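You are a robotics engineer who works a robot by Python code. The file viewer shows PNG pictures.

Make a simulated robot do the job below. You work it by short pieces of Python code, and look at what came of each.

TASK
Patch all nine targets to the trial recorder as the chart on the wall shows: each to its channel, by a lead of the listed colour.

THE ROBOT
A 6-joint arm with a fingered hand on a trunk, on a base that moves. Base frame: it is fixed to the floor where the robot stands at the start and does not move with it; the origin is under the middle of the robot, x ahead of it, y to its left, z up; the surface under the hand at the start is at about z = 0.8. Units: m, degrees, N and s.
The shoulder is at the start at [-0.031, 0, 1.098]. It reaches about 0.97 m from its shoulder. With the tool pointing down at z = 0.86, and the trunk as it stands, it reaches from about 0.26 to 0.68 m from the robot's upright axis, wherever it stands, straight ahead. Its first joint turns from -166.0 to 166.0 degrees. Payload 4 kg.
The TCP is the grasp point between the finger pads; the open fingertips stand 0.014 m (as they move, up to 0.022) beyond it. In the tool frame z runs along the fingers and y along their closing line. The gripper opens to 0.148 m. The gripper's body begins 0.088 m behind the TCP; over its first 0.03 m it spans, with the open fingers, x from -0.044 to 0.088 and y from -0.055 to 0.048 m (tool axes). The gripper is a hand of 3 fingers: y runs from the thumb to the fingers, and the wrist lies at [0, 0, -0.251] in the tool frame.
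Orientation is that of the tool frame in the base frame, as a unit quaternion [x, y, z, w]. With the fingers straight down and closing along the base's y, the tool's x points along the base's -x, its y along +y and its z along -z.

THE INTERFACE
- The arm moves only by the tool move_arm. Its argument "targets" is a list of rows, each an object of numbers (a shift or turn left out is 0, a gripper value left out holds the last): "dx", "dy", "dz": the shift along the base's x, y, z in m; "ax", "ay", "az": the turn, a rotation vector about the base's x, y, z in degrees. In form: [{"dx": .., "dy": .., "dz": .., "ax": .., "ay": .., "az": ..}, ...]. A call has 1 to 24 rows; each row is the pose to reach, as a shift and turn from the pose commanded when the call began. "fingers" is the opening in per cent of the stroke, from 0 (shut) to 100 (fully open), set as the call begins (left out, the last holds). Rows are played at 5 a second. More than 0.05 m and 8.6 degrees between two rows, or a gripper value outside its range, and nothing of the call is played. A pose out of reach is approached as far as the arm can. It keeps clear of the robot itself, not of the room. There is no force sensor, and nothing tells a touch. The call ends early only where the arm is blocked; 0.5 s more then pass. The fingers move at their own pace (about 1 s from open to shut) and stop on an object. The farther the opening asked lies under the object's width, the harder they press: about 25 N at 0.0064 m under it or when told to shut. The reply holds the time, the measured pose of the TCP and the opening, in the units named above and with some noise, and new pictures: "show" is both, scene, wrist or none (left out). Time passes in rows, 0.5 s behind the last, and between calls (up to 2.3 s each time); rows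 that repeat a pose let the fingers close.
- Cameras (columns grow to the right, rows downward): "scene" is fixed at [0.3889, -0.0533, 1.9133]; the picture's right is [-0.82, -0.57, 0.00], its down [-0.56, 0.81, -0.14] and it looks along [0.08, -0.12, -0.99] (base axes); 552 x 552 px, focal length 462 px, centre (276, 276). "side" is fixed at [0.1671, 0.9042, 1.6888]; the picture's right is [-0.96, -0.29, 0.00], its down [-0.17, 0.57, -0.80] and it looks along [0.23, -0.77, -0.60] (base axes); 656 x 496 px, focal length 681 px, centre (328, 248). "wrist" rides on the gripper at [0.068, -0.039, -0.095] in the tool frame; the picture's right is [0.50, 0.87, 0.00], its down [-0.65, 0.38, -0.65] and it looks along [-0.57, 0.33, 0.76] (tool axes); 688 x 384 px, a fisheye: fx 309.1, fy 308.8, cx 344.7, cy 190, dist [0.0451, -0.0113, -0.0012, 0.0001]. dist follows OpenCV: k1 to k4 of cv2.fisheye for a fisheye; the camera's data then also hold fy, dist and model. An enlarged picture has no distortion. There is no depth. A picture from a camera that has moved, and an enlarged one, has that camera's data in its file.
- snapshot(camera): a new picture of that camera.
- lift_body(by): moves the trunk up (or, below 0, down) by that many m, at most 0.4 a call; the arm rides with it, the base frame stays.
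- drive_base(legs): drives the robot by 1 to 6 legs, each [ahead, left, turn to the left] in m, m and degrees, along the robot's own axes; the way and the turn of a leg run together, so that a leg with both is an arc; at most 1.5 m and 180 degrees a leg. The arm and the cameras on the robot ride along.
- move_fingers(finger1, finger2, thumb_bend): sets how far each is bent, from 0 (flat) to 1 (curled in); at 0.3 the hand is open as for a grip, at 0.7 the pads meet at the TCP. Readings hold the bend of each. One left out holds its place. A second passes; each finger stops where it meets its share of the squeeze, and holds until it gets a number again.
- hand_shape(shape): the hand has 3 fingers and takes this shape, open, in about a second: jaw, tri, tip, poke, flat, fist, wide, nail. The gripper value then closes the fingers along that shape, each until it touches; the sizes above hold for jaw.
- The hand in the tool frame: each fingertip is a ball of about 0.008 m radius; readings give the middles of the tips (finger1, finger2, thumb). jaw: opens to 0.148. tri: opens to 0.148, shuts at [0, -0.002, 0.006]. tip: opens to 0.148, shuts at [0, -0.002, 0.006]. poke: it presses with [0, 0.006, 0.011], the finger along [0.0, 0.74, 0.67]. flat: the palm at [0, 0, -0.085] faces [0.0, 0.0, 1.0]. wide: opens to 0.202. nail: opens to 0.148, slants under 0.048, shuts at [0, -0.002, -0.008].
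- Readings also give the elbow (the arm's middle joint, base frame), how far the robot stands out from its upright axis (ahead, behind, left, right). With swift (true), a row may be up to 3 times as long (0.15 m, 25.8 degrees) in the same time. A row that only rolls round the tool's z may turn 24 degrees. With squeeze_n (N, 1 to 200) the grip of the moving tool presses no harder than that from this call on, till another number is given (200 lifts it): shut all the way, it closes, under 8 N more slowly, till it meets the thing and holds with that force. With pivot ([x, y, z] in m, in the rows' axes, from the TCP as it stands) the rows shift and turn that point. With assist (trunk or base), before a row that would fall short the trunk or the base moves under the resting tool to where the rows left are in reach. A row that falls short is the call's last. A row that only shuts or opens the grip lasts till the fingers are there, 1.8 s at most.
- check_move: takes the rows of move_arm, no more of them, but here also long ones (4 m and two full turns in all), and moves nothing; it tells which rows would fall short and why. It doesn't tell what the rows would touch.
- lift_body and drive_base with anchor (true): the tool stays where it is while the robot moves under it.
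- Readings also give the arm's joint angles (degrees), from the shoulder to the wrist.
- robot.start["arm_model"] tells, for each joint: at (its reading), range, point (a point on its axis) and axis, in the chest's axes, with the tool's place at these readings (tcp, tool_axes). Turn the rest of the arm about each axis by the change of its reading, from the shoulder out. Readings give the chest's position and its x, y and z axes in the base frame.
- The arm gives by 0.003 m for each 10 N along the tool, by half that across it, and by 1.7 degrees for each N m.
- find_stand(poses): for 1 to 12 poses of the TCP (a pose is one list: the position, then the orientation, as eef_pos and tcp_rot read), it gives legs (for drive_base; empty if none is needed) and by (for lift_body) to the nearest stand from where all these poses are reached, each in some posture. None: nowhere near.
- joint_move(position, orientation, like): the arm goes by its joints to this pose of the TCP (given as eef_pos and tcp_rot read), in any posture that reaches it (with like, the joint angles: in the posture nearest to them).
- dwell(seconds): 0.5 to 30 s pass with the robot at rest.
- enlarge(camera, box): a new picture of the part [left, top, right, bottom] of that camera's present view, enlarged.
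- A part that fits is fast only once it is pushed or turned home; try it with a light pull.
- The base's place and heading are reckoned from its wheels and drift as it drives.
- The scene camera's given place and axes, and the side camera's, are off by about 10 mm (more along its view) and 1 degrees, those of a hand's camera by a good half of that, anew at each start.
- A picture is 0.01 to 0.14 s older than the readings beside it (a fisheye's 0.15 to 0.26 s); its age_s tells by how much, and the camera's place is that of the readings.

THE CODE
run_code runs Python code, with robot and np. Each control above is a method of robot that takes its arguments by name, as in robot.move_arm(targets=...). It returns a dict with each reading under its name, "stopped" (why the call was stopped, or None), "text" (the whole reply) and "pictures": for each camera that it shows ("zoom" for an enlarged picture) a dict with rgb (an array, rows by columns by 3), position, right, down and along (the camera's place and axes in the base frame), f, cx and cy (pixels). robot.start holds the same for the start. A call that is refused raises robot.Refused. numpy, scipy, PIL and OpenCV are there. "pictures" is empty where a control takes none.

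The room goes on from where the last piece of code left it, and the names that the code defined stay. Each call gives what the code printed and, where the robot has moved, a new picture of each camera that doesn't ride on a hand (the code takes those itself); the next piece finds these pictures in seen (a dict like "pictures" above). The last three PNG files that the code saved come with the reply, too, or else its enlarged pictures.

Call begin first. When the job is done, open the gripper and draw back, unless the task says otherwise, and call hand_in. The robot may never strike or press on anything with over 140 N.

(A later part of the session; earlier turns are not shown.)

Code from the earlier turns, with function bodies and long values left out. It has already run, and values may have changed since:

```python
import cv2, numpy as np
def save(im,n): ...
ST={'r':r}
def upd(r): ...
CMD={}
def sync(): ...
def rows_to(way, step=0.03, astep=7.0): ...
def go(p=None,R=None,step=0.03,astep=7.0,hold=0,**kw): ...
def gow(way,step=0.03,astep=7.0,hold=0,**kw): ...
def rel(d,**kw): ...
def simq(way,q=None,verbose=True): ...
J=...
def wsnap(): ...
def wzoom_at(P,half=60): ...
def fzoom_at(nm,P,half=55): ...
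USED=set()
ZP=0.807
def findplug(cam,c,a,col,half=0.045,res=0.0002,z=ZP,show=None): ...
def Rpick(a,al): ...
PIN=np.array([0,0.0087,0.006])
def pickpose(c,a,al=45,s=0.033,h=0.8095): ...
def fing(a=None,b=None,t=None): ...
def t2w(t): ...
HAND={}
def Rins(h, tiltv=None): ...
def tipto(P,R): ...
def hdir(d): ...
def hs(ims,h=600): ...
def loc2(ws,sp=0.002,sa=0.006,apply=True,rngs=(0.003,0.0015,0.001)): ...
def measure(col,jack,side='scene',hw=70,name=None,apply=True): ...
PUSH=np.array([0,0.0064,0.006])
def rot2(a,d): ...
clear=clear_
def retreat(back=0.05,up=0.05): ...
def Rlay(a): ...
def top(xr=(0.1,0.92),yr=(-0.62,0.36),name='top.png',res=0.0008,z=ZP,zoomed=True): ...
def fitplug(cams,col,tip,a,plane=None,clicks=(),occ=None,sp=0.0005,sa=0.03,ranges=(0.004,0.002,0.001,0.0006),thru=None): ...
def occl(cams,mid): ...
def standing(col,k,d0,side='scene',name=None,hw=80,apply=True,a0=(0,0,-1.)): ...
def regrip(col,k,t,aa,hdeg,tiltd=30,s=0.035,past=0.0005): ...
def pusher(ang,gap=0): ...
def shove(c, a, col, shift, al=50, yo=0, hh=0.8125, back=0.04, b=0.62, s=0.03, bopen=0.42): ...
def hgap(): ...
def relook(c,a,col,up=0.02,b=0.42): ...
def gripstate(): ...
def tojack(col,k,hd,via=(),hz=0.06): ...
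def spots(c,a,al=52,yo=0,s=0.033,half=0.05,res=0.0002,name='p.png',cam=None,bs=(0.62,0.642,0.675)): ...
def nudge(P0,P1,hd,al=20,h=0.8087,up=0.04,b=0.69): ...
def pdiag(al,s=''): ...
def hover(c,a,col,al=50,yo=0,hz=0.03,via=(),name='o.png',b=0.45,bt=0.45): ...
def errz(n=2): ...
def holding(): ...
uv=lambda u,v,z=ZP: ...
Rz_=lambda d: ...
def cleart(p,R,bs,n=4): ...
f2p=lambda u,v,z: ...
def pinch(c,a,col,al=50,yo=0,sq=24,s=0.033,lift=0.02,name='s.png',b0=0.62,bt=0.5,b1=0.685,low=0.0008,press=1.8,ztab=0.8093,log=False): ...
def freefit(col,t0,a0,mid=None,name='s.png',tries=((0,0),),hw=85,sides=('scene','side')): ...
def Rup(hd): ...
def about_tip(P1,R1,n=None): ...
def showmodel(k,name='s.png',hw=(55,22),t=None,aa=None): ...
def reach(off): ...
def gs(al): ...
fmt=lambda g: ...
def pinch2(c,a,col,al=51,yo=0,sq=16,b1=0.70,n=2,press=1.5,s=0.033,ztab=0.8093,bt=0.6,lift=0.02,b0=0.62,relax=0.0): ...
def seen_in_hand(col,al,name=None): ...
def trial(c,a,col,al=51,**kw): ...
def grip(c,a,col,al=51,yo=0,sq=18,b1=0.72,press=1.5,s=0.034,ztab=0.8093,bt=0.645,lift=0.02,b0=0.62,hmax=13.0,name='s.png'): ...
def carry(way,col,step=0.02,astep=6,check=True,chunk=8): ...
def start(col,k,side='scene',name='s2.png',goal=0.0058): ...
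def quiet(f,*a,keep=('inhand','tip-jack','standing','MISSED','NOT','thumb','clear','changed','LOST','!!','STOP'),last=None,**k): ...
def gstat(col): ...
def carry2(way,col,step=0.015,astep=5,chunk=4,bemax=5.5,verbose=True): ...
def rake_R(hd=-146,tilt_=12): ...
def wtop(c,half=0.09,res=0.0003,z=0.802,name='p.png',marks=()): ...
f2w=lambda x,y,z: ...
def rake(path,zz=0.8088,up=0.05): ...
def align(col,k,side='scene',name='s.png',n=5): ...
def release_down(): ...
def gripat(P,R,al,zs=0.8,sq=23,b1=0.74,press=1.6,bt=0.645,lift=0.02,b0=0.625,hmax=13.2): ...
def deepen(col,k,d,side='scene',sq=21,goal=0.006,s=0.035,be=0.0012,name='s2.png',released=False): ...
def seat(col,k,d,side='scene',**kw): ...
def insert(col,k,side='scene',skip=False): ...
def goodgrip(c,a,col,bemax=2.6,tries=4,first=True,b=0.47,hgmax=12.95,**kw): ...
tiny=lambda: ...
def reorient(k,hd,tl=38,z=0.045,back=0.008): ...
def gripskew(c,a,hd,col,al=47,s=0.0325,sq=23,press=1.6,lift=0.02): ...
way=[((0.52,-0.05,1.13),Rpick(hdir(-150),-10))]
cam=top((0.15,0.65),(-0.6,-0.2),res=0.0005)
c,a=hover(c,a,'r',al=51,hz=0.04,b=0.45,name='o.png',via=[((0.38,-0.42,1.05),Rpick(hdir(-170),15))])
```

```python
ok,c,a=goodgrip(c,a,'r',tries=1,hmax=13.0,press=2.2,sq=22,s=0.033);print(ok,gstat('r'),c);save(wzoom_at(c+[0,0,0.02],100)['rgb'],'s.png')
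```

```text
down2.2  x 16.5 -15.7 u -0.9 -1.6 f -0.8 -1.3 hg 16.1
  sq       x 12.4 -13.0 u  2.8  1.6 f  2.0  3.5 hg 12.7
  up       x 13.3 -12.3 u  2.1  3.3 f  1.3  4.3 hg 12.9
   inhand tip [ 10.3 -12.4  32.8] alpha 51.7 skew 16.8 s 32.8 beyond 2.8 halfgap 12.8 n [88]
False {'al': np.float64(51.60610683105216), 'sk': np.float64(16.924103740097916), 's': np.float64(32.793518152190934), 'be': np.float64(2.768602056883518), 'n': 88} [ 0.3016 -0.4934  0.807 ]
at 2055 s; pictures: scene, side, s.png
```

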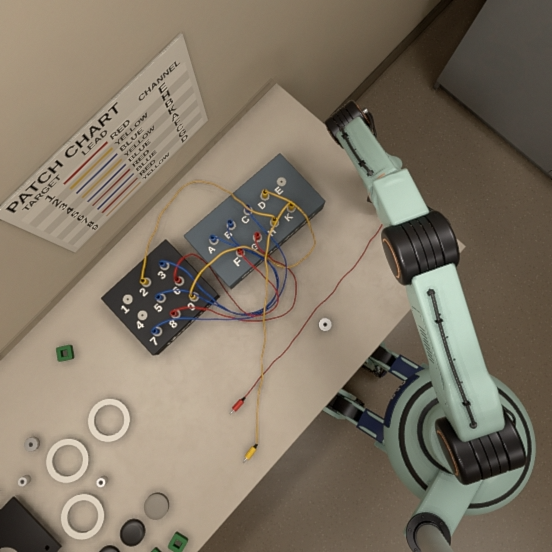

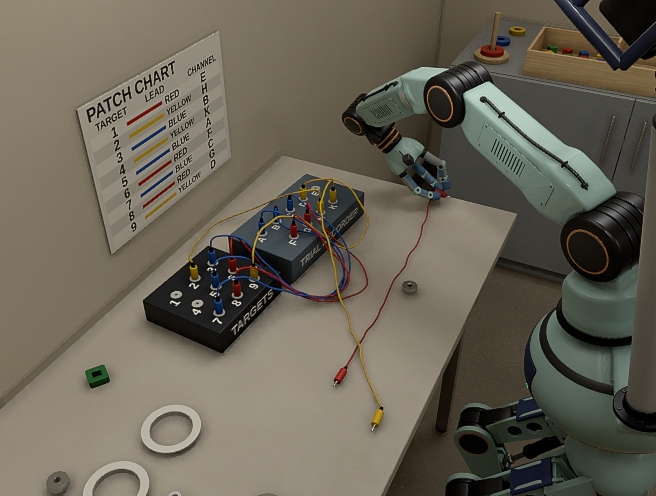

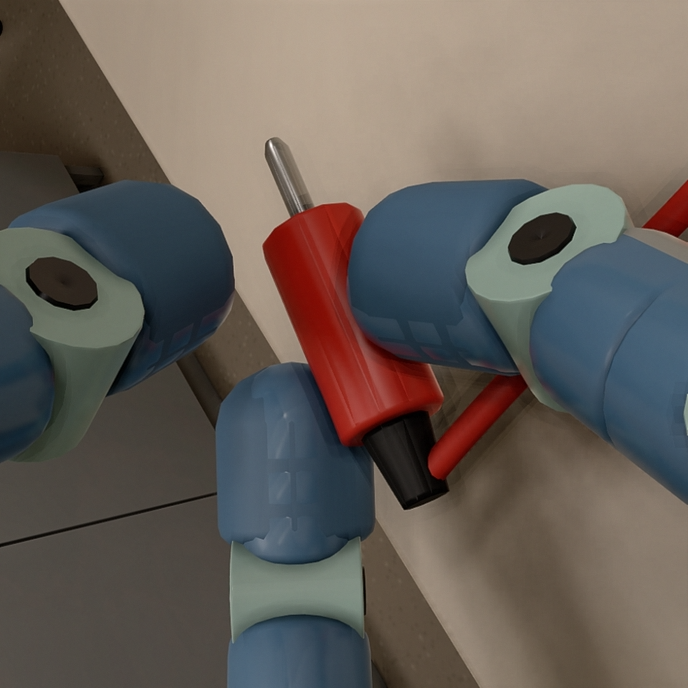

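```python
p0,R0=HAND['pick'];P0=p0+R0@PIN
def at(P,hd,z): 
    R=Rpick(hdir(hd),51);return (np.array([P[0],P[1],P0[2]+z])-R@PIN,R)
way=[at((0.315,-0.48),176,0.016),at((0.33,-0.465),-150,0.016),at((0.345,-0.455),-120,0.016),at((0.355,-0.455),-90,0.016),at((0.355,-0.462),-88,0.012)]
try:
    ok=carry2(way,'r',step=0.008,astep=5,chunk=5,bemax=7)
except RuntimeError as e: print(e);ok=False
print(ok)
if ok:
    HAND['pick']=at((0.355,-0.462),-88,0.0);cc=t2w(HAND['tip']-0.028*HAND['a']);aa=CMD['R']@HAND['a'];release_down()
    c,a=relook(np.array([cc[0],cc[1],ZP]),rot2(aa,0),'r',up=0.02,b=0.47);print(c,np.degrees(np.arctan2(a[1],a[0])))
```

```text
min clear (13.0, 'wr3', 'neckK')
   [ 0.32 -0.48  0.83] al 52 sk 17 s 32.7 be 3.2 n 88 x 12.5 -12.3 u  2.8  3.2 f  1.6  4.4 hg 12.5
   [ 0.33 -0.47  0.83] al 52 sk 17 s 32.8 be 3.3 n 88 x 12.5 -12.3 u  2.8  3.2 f  1.6  4.4 hg 12.5
   [ 0.34 -0.46  0.83] al 52 sk 16 s 32.6 be 3.4 n 89 x 12.5 -12.0 u  2.8  3.5 f  1.6  4.6 hg 12.3
   [ 0.35 -0.46  0.83] al 53 sk 16 s 32.6 be 3.3 n 89 x 12.5 -12.0 u  2.8  3.5 f  1.6  4.6 hg 12.3
   [ 0.36 -0.46  0.83] al 52 sk 16 s 32.6 be 3.4 n 89 x 12.5 -12.0 u  2.8  3.5 f  1.6  4.6 hg 12.3
True
plug [ 0.352  -0.4697  0.807 ] dir -103.7 area 427
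  fit [ 0.3529 -0.4692  0.8054] dir -103.4 pitch -0.6 [139]
[ 0.3521 -0.4686  0.807 ] -103.37773189055301
at 2068 s; pictures: scene, side, o.png
```

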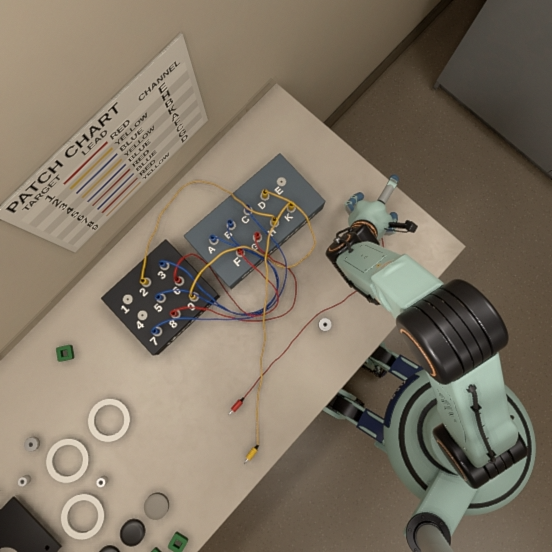

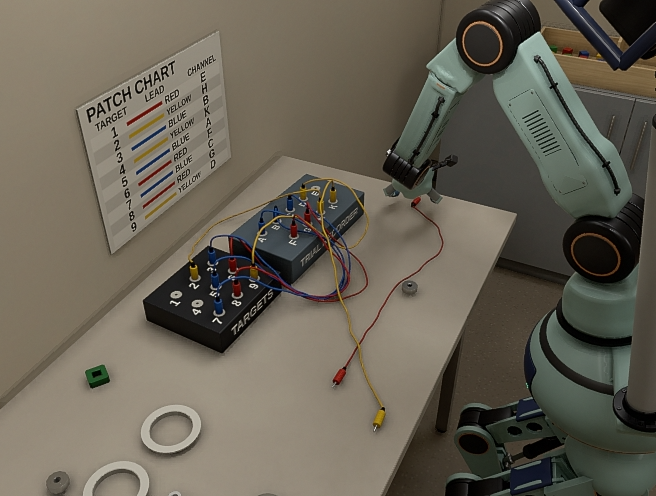

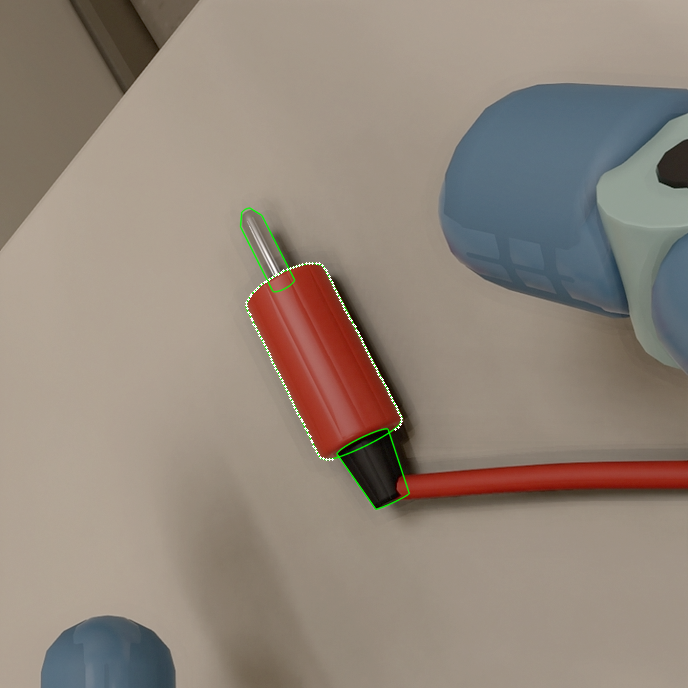

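```python
c,a=hover(c,a,'r',al=51,hz=0.04,b=0.47,name='o.png')
ok,c,a=goodgrip(c,a,'r',tries=3,hmax=13.0,press=2.1,sq=22);print(ok,gstat('r'),c);tiny()
```

```text
simq worst 0.0 end [ 22.  34. 113. -78.  48. -30.] min [ 22.  24. 113. -82.  44. -43.] max [ 24.  34. 119. -70.  50. -30.]
clear way (38.0, 'f2mid', 'box1') down [(39.1, 'f2base', 'box1'), (45.8, 'f2d', 'box1'), (49.1, 'f2c', 'box1')]
plug [ 0.3535 -0.4698  0.807 ] dir -103.6 area 417
  fit [ 0.3546 -0.4694  0.8046] dir -104.0 pitch 0.7 [133]
  down3.0  x 16.3 -15.7 u -0.9 -0.1 f  0.6 -0.1 hg 16.0
  sq       x 13.3 -13.1 u  3.1  1.5 f  1.5  2.0 hg 13.2
  sq       x 12.1 -13.0 u  3.9  3.2 f  2.5  2.4 hg 12.6
  up       x 12.1 -13.0 u  3.9  3.2 f  2.5  2.4 hg 12.6
   inhand tip [  0.8 -17.2  34.6] alpha 49.9 skew 1.0 s 36.0 beyond 2.0 halfgap 12.5 n [63]
True {'al': np.float64(50.03405119952488), 'sk': np.float64(0.9687632254766272), 's': np.float64(36.02392385656396), 'be': np.float64(1.9988996175161127), 'n': 67} [ 0.3537 -0.4682  0.807 ]
at 2080 s; pictures: scene, side, o.png, x.png
```

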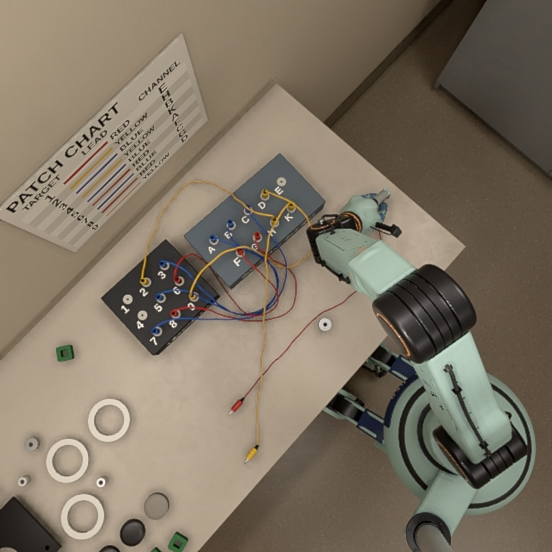

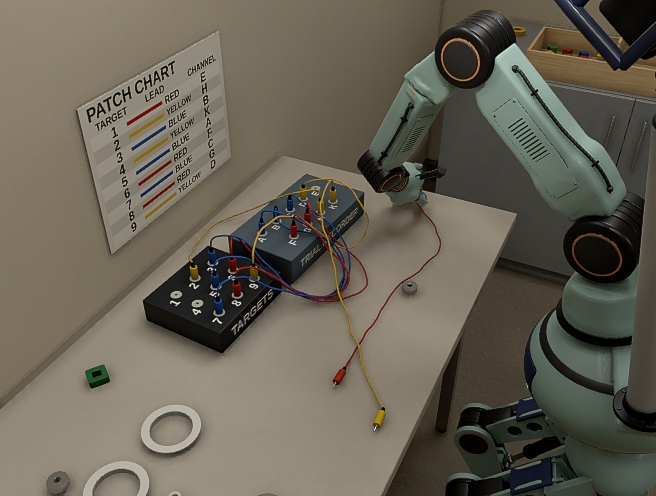

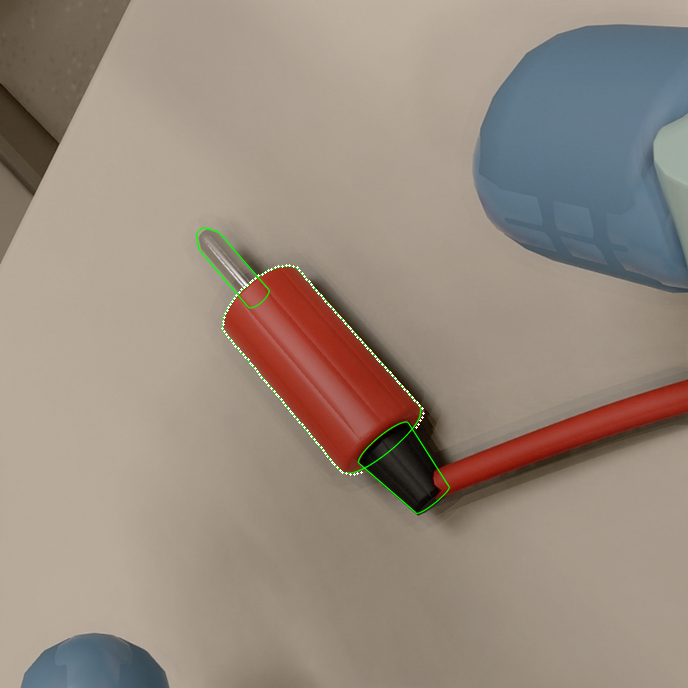

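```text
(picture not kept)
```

```python
k='E';R=Rins(hdir(-128))
way=[((0.365,-0.445,0.92),Rpick(hdir(-106),35)),((0.42,-0.42,0.98),Rpick(hdir(-115),-5)),((0.52,-0.395,0.98),R),(tipto(J[k]+[0.0,-0.008,0.06],R),R),(tipto(J[k]+[0,0,0.016],R),R)]
simq(way)
ok=carry2(way,'r',chunk=6);print(ok)
if ok: im=measure('r',k,'scene',name='s.png')
```

```text
simq worst 0.0 end [  41.   43.   68.   50.   72. -115.] min [  24.   18.   64.  -66.   45. -116.] max [ 46.  43. 112.  50.  78. -44.]
min clear (28.4, 'thtip', 'box1')
   [ 0.36 -0.44  0.92] al 50 sk 1 s 36.1 be 2.1 n 61 x 12.1 -13.0 u  3.8  3.1 f  2.6  2.5 hg 12.6
   [ 0.4  -0.43  0.96] al 52 sk -0 s 35.9 be 2.2 n 72 x 12.1 -11.7 u  3.8  4.6 f  2.6  2.4 hg 11.9
   [ 0.46 -0.41  0.98] al 50 sk 0 s 36.0 be 2.9 n 56 x 12.1 -11.7 u  3.8  4.6 f  2.6  2.4 hg 11.9
   [ 0.53 -0.39  0.98] al 49 sk 0 s 35.9 be 3.0 n 57 x 12.1 -11.7 u  3.8  4.6 f  2.6  2.4 hg 11.9
   [ 0.57 -0.37  0.92] al 49 sk 1 s 36.0 be 3.1 n 60 x 12.1 -11.7 u  3.8  4.6 f  2.6  2.4 hg 11.9
True
loc2 6BCDEE inl 212/220 [0.25 0.27 0.41] [-0.    0.32 -0.21]
inhand tip [  0.7 -16.9  35.6] alpha 49.6 skew 1.0 s 36.6 beyond 3.9 halfgap 11.9 n [49, 66]
  tip-jack [ 0.65  0.86 15.79] lean [-0.6 -0.3]
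at 2092 s; pictures: scene, side, s.png
```

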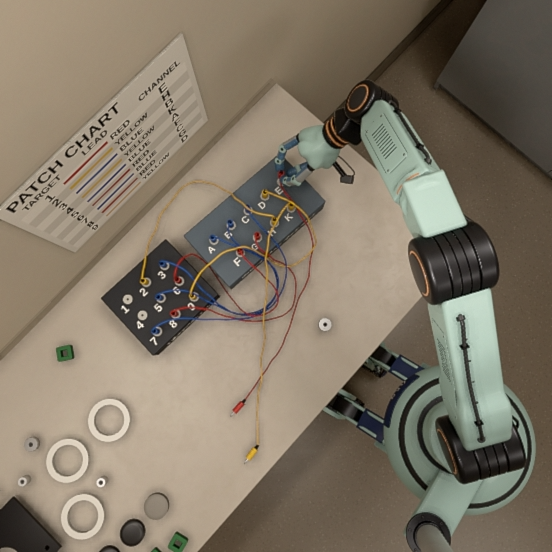

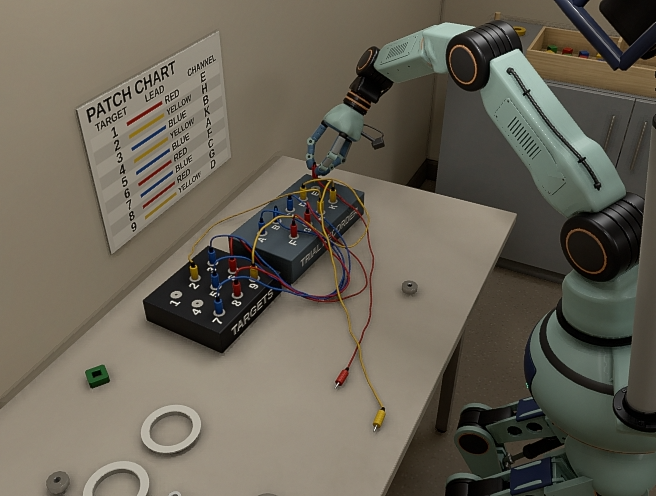

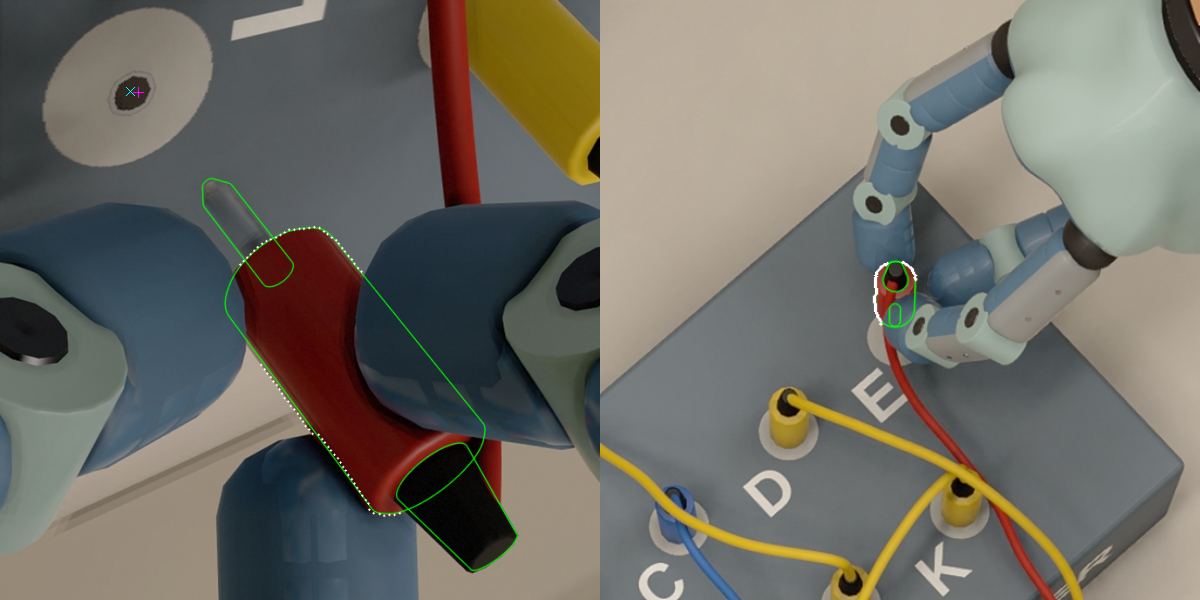

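```python
im=quiet(align,'r','E','scene',name=None,last=3)
t=t2w(HAND['tip']);print((t-J['E'])*1000,HAND['npts'])
if np.linalg.norm((t-J['E'])[:2])<0.001 and HAND['npts'][0]>=35:
    d=quiet(start,'r','E','scene',name='s3.png',last=5);print(d)
    save(hs([fzoom_at('scene',J['E']+[0,0,0.03],40)['rgb'],fzoom_at('side',J['E']+[0,0,0.03],45)['rgb']],550),'s.png')
```

```text
inhand tip [  0.5 -16.7  35.9] alpha 49.9 skew 0.8 s 36.8 beyond 4.1 halfgap 11.9 n [48, 76]
  tip-jack [-0.2  -0.11  1.8 ] lean [-0.   0.2]
  averaged tip-jack [-0.32 -0.18  1.87] lean [-0.1  0.1]
[-0.324  -0.1798  1.8702] [48, 76]
  tip-jack [-0.1   0.03 -2.89] lean [-1.4 -0.3]
inhand tip [  0.7 -16.4  35.5] alpha 48.9 skew 1.8 s 36.3 beyond 4.5 halfgap 11.7 n [44, 65]
  tip-jack [-0.13  0.06 -4.23] lean [-1.3 -0.1]
inhand tip [  1.  -16.7  35.2] alpha 48.4 skew 2.0 s 36.2 beyond 4.4 halfgap 11.7 n [41, 77]
  tip-jack [-0.1   0.06 -6.21] lean [-1.9 -0.3]
0.0062056541326748205
at 2099 s; pictures: scene, side, s3.png, s.png
```

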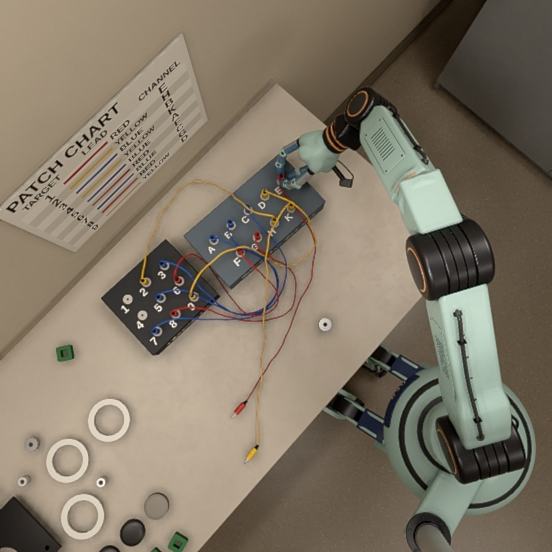

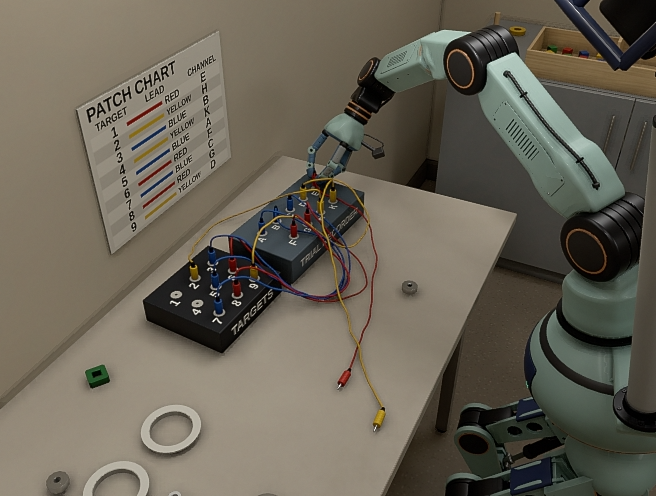

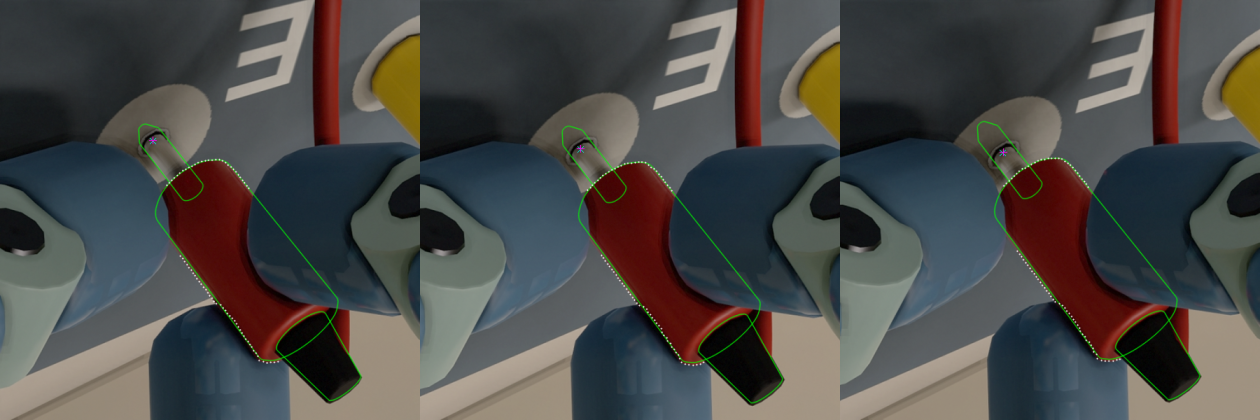

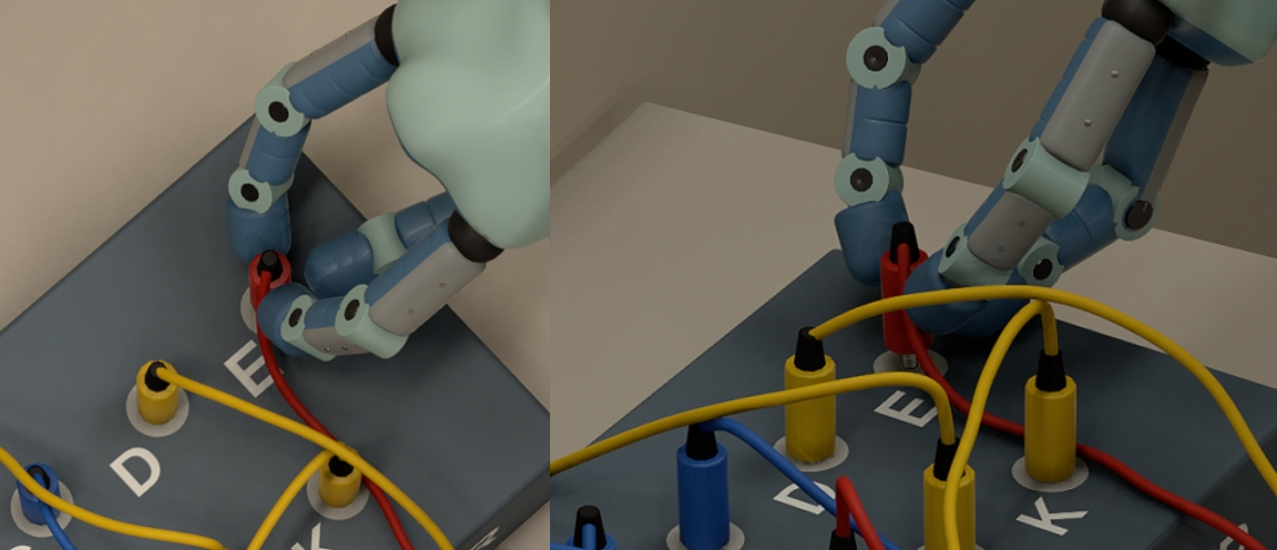

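```python
rel((0,0,0.0006),hold=1);fing(0.618,0.618,0.63);rel((0,0,0.007),step=0.004,hold=2,squeeze_n=24)
reorient('E',-105,z=0.046,back=0.002)
d=quiet(seat,'r','E',0.0062,unload=None,name='s3.png',dmin=0.0039);print(d,USED)
```

```text
(10.9, 'thtip', 'box1')
simq worst 0.0 end [  39.   57.   41.   41.   93. -119.] min [  39.   46.   41.   41.   74. -119.] max [  41.   57.   65.   49.   93. -117.]
standing E depth 6.23 tip off [-0.39 -0.1 ] lean [-3.8 -2.2] [88, 107]
clear push [(12.4, 'thtip', 'box1'), (15.6, 'tha', 'box1'), (20.3, 'thdist', 'box1')]
standing E depth 14.02 tip off [1.16 0.51] lean [3.6 1.9] [41, 10]
standing E depth 6.84 tip off [ 0.68 -0.14] lean [ 6.2 -2.5] [48, 44]
standing E depth 6.68 tip off [ 0.19 -0.52] lean [ 1.7 -5.5] [50, 41]
standing E depth 6.78 tip off [ 0.19 -0.72] lean [ 1.5 -6.8] [74, 48]
standing E depth 6.54 tip off [-0.   -0.21] lean [-1.4 -3.2] [102, 116]
NOT HOME
0.006539720536653637 {'F', '3', 'B', 'G', 'H', '5', 'C', 'K', '2', 'A', '7', '6', 'D', '8', '9'}
at 2118 s; pictures: scene, side, s3.png
```

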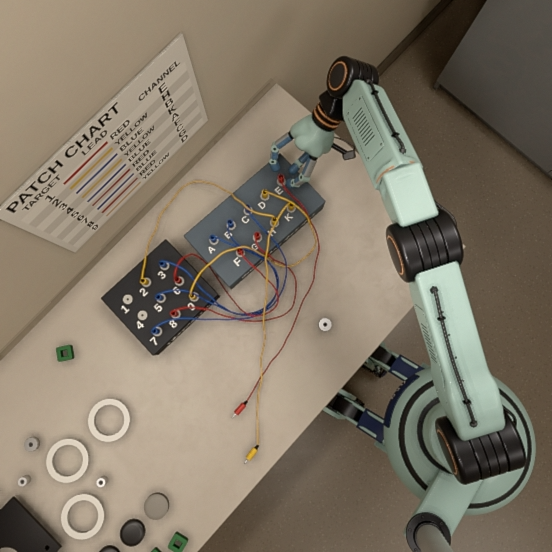

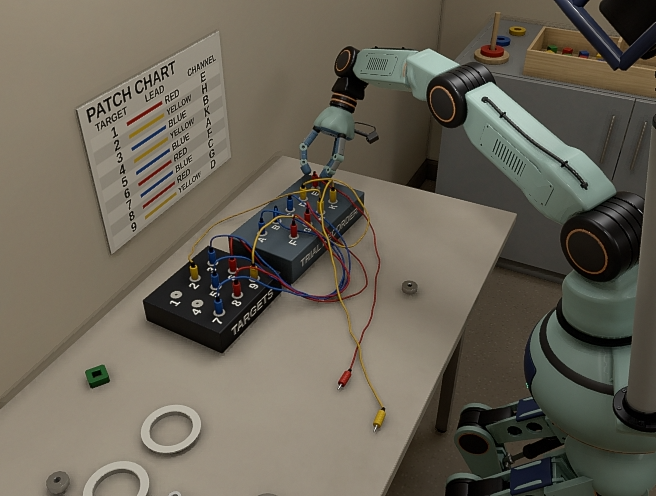

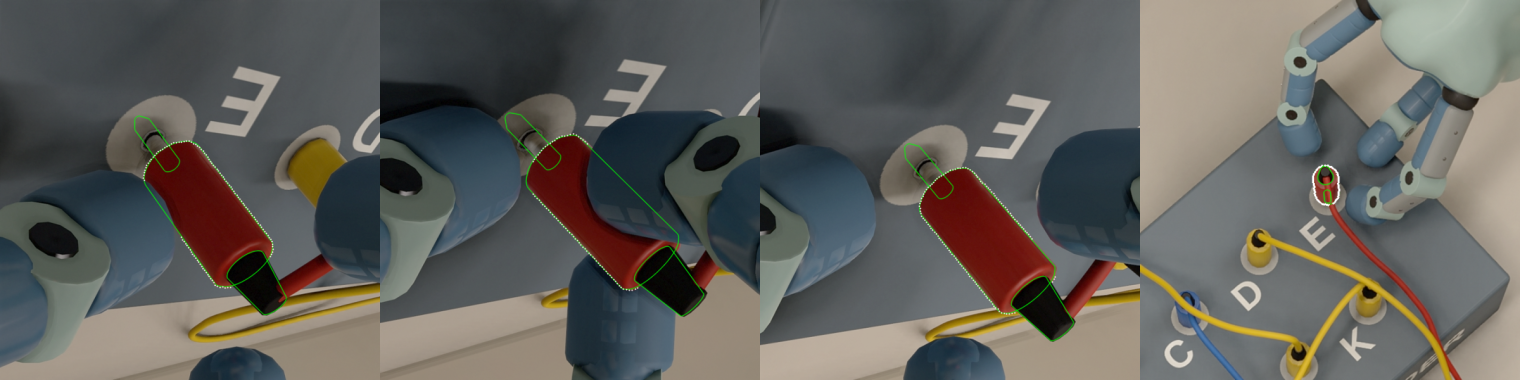

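```python
rel(hdir(-105)*0.02+[0,0,0.04],step=0.01,hold=0)
gow([((0.50,-0.36,1.05),Rpick(hdir(-120),-15))],hold=1)
upd(robot.drive_base(legs=[[0.05,-0.10,0]])); sync()
print(ST['r']['robot x, y, heading'])
go((0.54,-0.33,1.05),Rpick(hdir(-125),-12),hold=3)
loc2([wsnap()],sp=0.005,sa=0.01,rngs=(0.006,0.003,0.0015,0.001));loc2([wsnap()])
for hd in (-75,-65,-55,-45):
    R=Rpick(hdir(hd),-38);p=J['E']+[0,0,0.046]-R@PUSH
    print(hd);simq([(p+[0,0,0.06],R),(p-[0,0,0.02],R)]);print(clear(p-[0,0,0.018],R,0.68,0.64,n=4))
tiny()
```

```text
[0.0661, -0.2021, 0.1]
loc2 12346789ABCDEGH inl 458/458 [-1.05 -5.05  0.34] [-0.18 -0.14 -0.2 ]
loc2 12346789ABCDEGH inl 457/457 [-0.11  0.01  0.  ] [-0.01 -0.03 -0.  ]
-75
simq worst 0.0 end [  30.   50.   55.   31.   95. -141.] min [  26.   16.   50.   22.   72. -141.] max [ 31.  50.  84.  31. 103. -95.]
[(3.4, 'thtip', 'box1'), (6.6, 'tha', 'box1'), (11.4, 'thdist', 'box1'), (15.3, 'thb', 'box1')]
-65
simq worst 0.0 end [  28.   55.   46.   27.  102. -146.] min [  25.   16.   40.   21.   73. -146.] max [ 29.  55.  84.  28. 111. -95.]
[(3.4, 'thtip', 'box1'), (6.6, 'tha', 'box1'), (11.4, 'thdist', 'box1'), (15.2, 'thb', 'box1')]
-55
simq worst 6.8 end [  26.   59.   36.   23.  109. -151.] min [  25.   16.   33.   20.   73. -151.] max [ 28.  59.  84.  25. 115. -94.]
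[(3.4, 'thtip', 'box1'), (6.6, 'tha', 'box1'), (11.4, 'thdist', 'box1'), (15.2, 'thb', 'box1')]
-45
simq worst 18.0 end [  24.   63.   27.   18.  115. -158.] min [  24.   16.   27.   18.   73. -158.] max [ 27.  63.  84.  23. 115. -94.]
[(3.4, 'thtip', 'box1'), (6.6, 'tha', 'box1'), (11.4, 'thdist', 'box1'), (15.2, 'thb', 'box1')]
at 2124 s; pictures: scene, side, x.png
```

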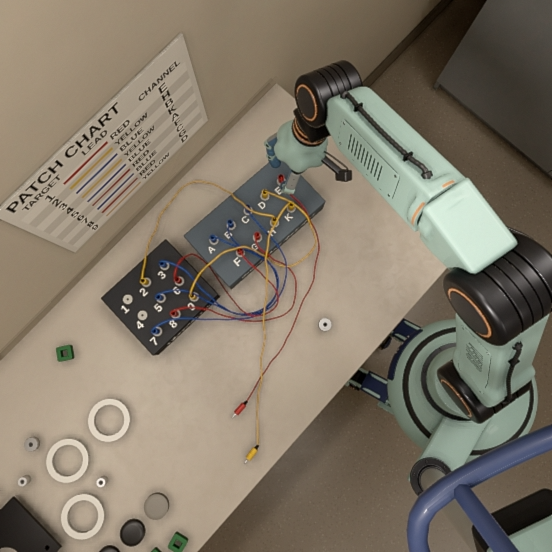

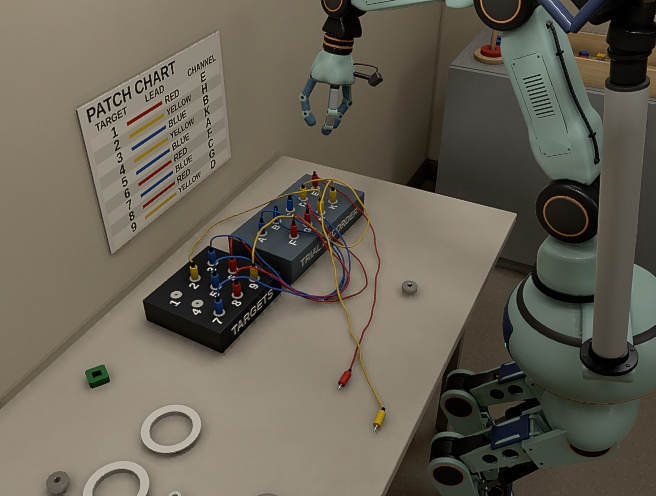

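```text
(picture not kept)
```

```python
R=Rpick(hdir(-68),-38);p=J['E']+[0,0,0.047]+hdir(-68)*0.003-R@PUSH
way=[(p+[0,0,0.07],R),(p+[0,0,0.025],R)];print(min(clear(p_,R_,0.6,0.62,n=1)[0] for p_,R_ in rows_to(way,0.02,8)))
gow(way,step=0.02,hold=3)
d,t,aa,im=standing('r','E',0.0065,'scene')
go(p,R,step=0.006,hold=3)
d,t,aa,im=standing('r','E',0.0065,['scene','side'],name='s.png')
```

```text
(33.6, 'f2tip', 'neckD')
loc2 56CDEHKCDE inl 248/263 [ 0.75 -0.61 -1.34] [0.08 0.29 0.21]
standing E depth 6.55 tip off [ 0.05 -0.3 ] lean [-1.2 -3.5] [125, 144]
loc2 4CEHKE inl 152/157 [ 0.22 -0.31  0.11] [0.05 0.03 0.19]
standing E depth 6.55 tip off [ 0.02 -0.2 ] lean [-1.2 -3.4] [124, 139, 109]
at 2129 s; pictures: scene, side, s.png
```

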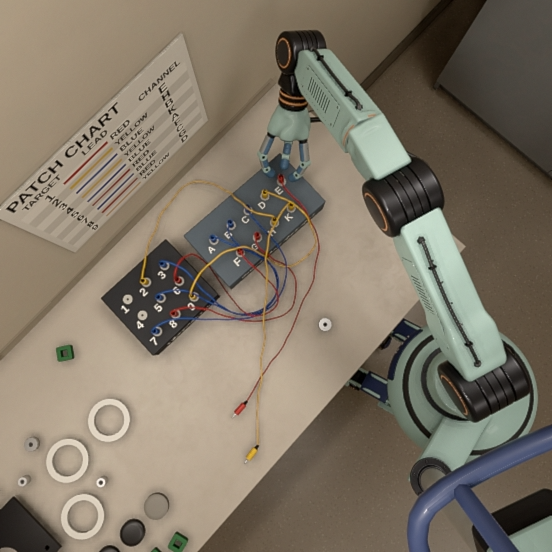

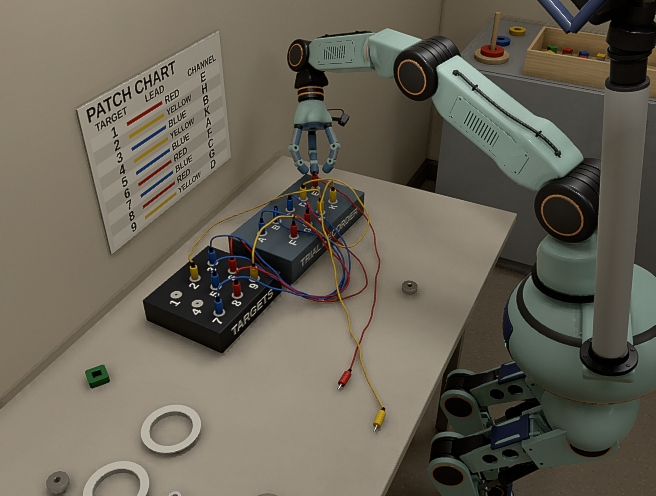

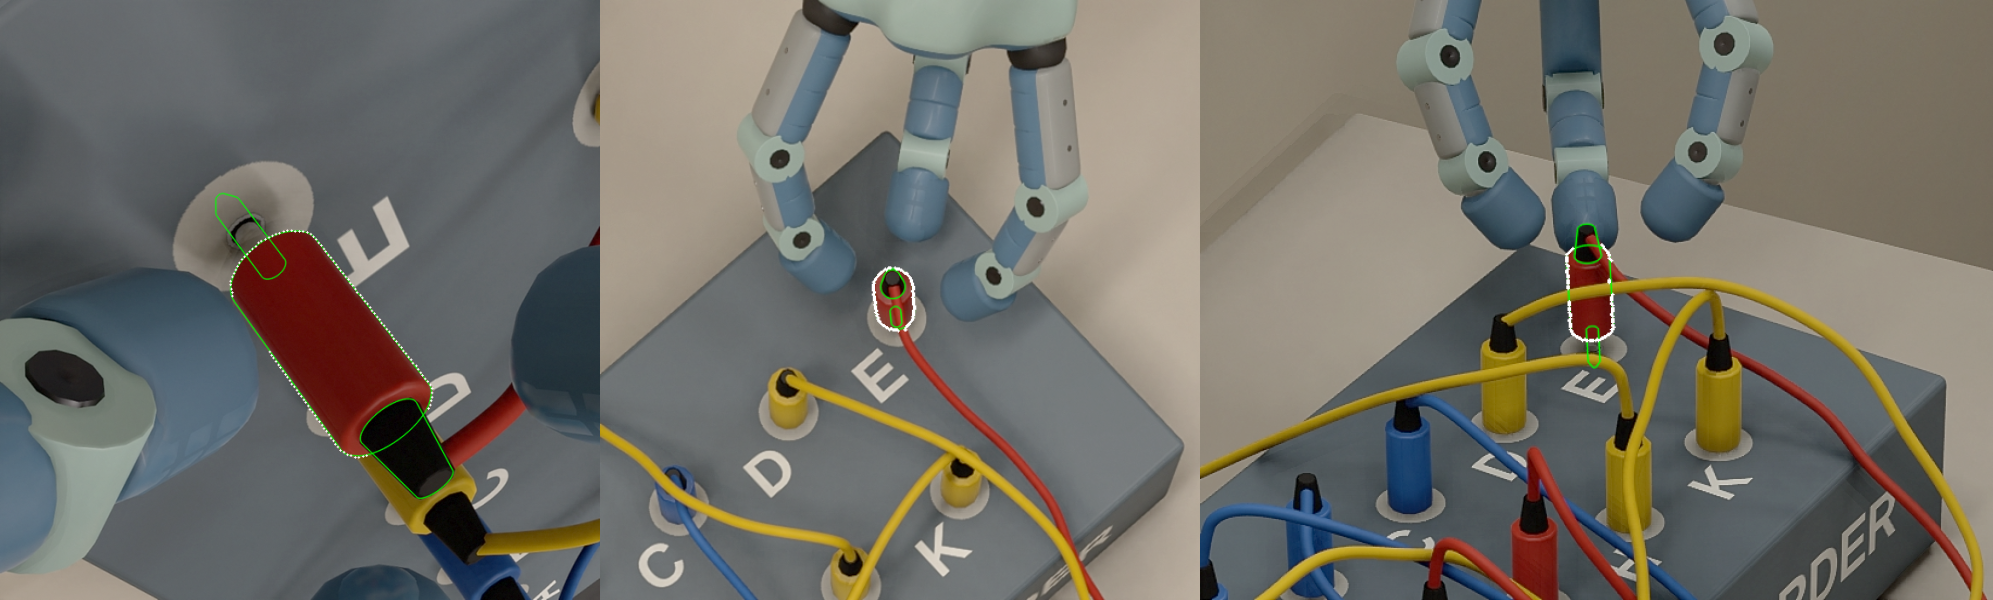

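```python
d=quiet(seat,'r','E',0.0065,unload=None,name='s3.png',dmin=0.0039,keep=('standing','NOT','neck','pushed','clear'));print(d,USED)
```

```text
standing E depth 6.58 tip off [-0.03 -0.26] lean [-1.4 -3.4] [126, 138]
clear push [(12.3, 'thtip', 'box1'), (15.5, 'tha', 'box1'), (20.3, 'thdist', 'box1')]
neck [0.7, 0.69, 0.64] [[7.5, 3.8, 5.6], [-10.4, 3.7, 5.2], [-0.2, -19.0, 5.9]]
standing E depth 9.82 tip off [-0.11  0.61] lean [-1.6  4. ] [59, 51]
standing E depth 13.38 tip off [0.48 0.98] lean [2.9 4. ] [70, 26]
pushed [0.67, 0.67, 0.64] [[9.8, 5.0, 7.9], [-7.2, 9.9, 8.5], [-0.2, -19.0, 5.9]]
standing E depth 13.66 tip off [-0.23 -0.16] lean [-1.6 -0.4] [140, 122]
0.013656590426472492 {'F', '3', 'B', 'G', 'H', '5', 'C', 'E', 'K', '2', 'A', '7', '6', 'D', '8', '9'}
at 2139 s; pictures: scene, side, s3.png
```

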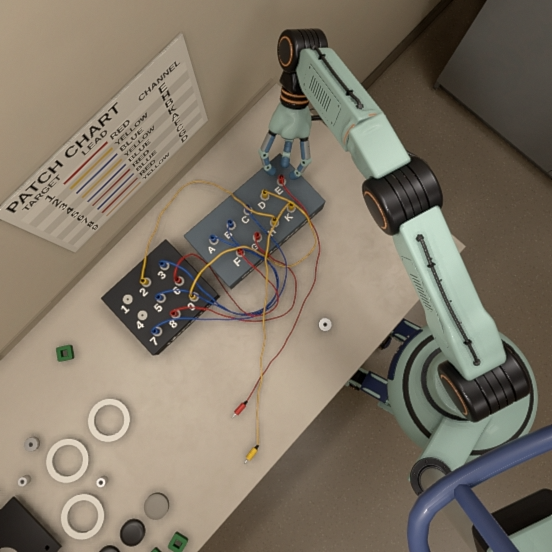

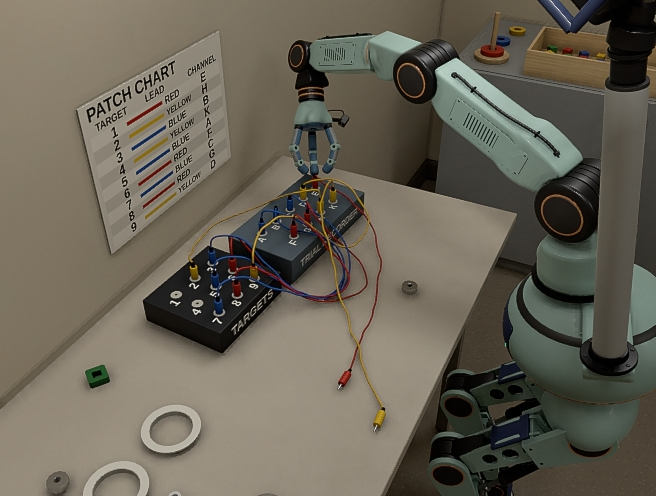

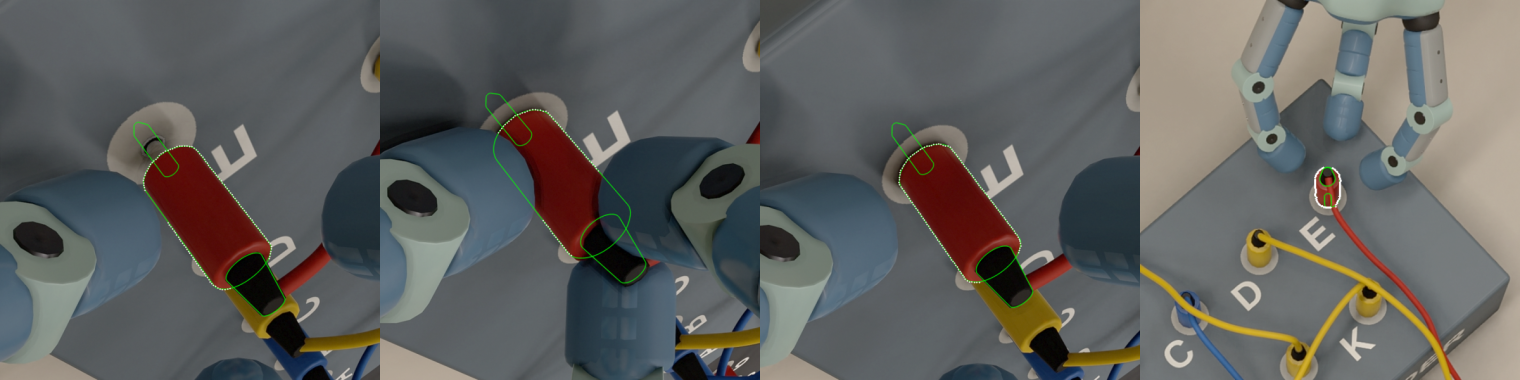

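```python
rel(hdir(-68)*0.015+[0,0,0.05],step=0.01,hold=0)
way=[((0.52,-0.36,1.08),Rpick(hdir(-110),-15)),((0.50,-0.25,1.12),Rpick(hdir(-165),-10))];simq(way);gow(way,hold=1)
upd(robot.drive_base(legs=[[-0.035,0.10,0],[0.0,0.14,0]])); sync()
print(ST['r']['robot x, y, heading'],ST['r']['stopped'])
way=[((0.56,0.0,1.08),Rpick(hdir(160),-10))];simq(way);gow(way,hold=3)
loc2([wsnap()],sp=0.008,sa=0.015,rngs=(0.008,0.005,0.003,0.0015,0.001));loc2([wsnap()])
save(wsnap()['rgb'],'s.png')
```

```text
simq worst 0.0 end [ 10.  -2.  94.   6.  69. -26.] min [  10.   -2.   50.    6.   69. -136.] max [ 31.  44.  94.  28. 102. -26.]
[0.0313, 0.0425, -0.2] None
simq worst 0.0 end [ 3. 13. 80. -3. 68. 18.] min [  3.   1.  80.  -3.  67. -14.] max [ 7. 13. 92.  4. 68. 18.]
loc2 235689AB inl 234/234 [0.02 1.91 0.79] [-0.12 -0.27  0.  ]
loc2 235689AB inl 228/228 [-0.1   0.01 -0.1 ] [-0.   -0.03  0.  ]
at 2150 s; pictures: scene, side, s.png
```

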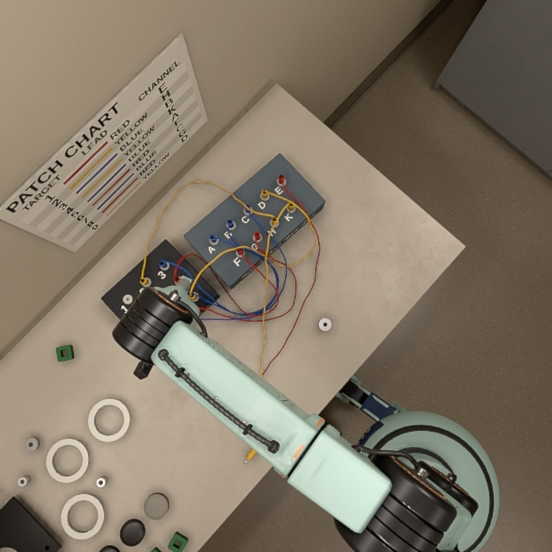

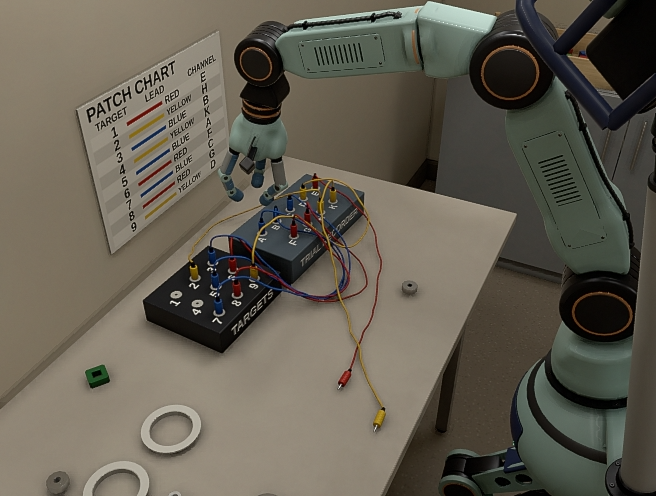

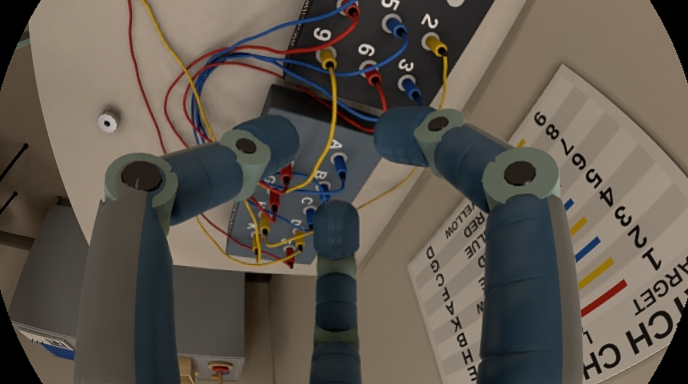

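```python
way=[((0.60,0.10,1.06),Rpick(hdir(130),-12))];gow(way,hold=3)
loc2([wsnap()],sp=0.004,sa=0.01,rngs=(0.005,0.003,0.0015,0.001))
way=[((0.42,0.30,1.10),Rpick(hdir(115),0))];simq(way);gow(way,hold=2)
cam=top((0.2,0.8),(-0.45,0.3),res=0.0006)
cY,aY=findplug(cam,(0.29,0.19),hdir(90),'y');cR,aR=findplug(cam,(0.365,0.125),hdir(95),'r')
```

```text
loc2 12456789B inl 373/373 [-0.28 -1.29 -0.29] [-0.11  0.24 -0.03]
simq worst 0.0 end [-35.   9.  83.  -6.  79. 101.] min [-35.   9.  71. -12.  75.  68.] max [-14.  20.  83.  -6.  79. 101.]
plug [0.2881 0.1888 0.807 ] dir 85.1 area 378
plug [0.365  0.1207 0.807 ] dir 81.1 area 357
at 2154 s; pictures: scene, side, top.png
```

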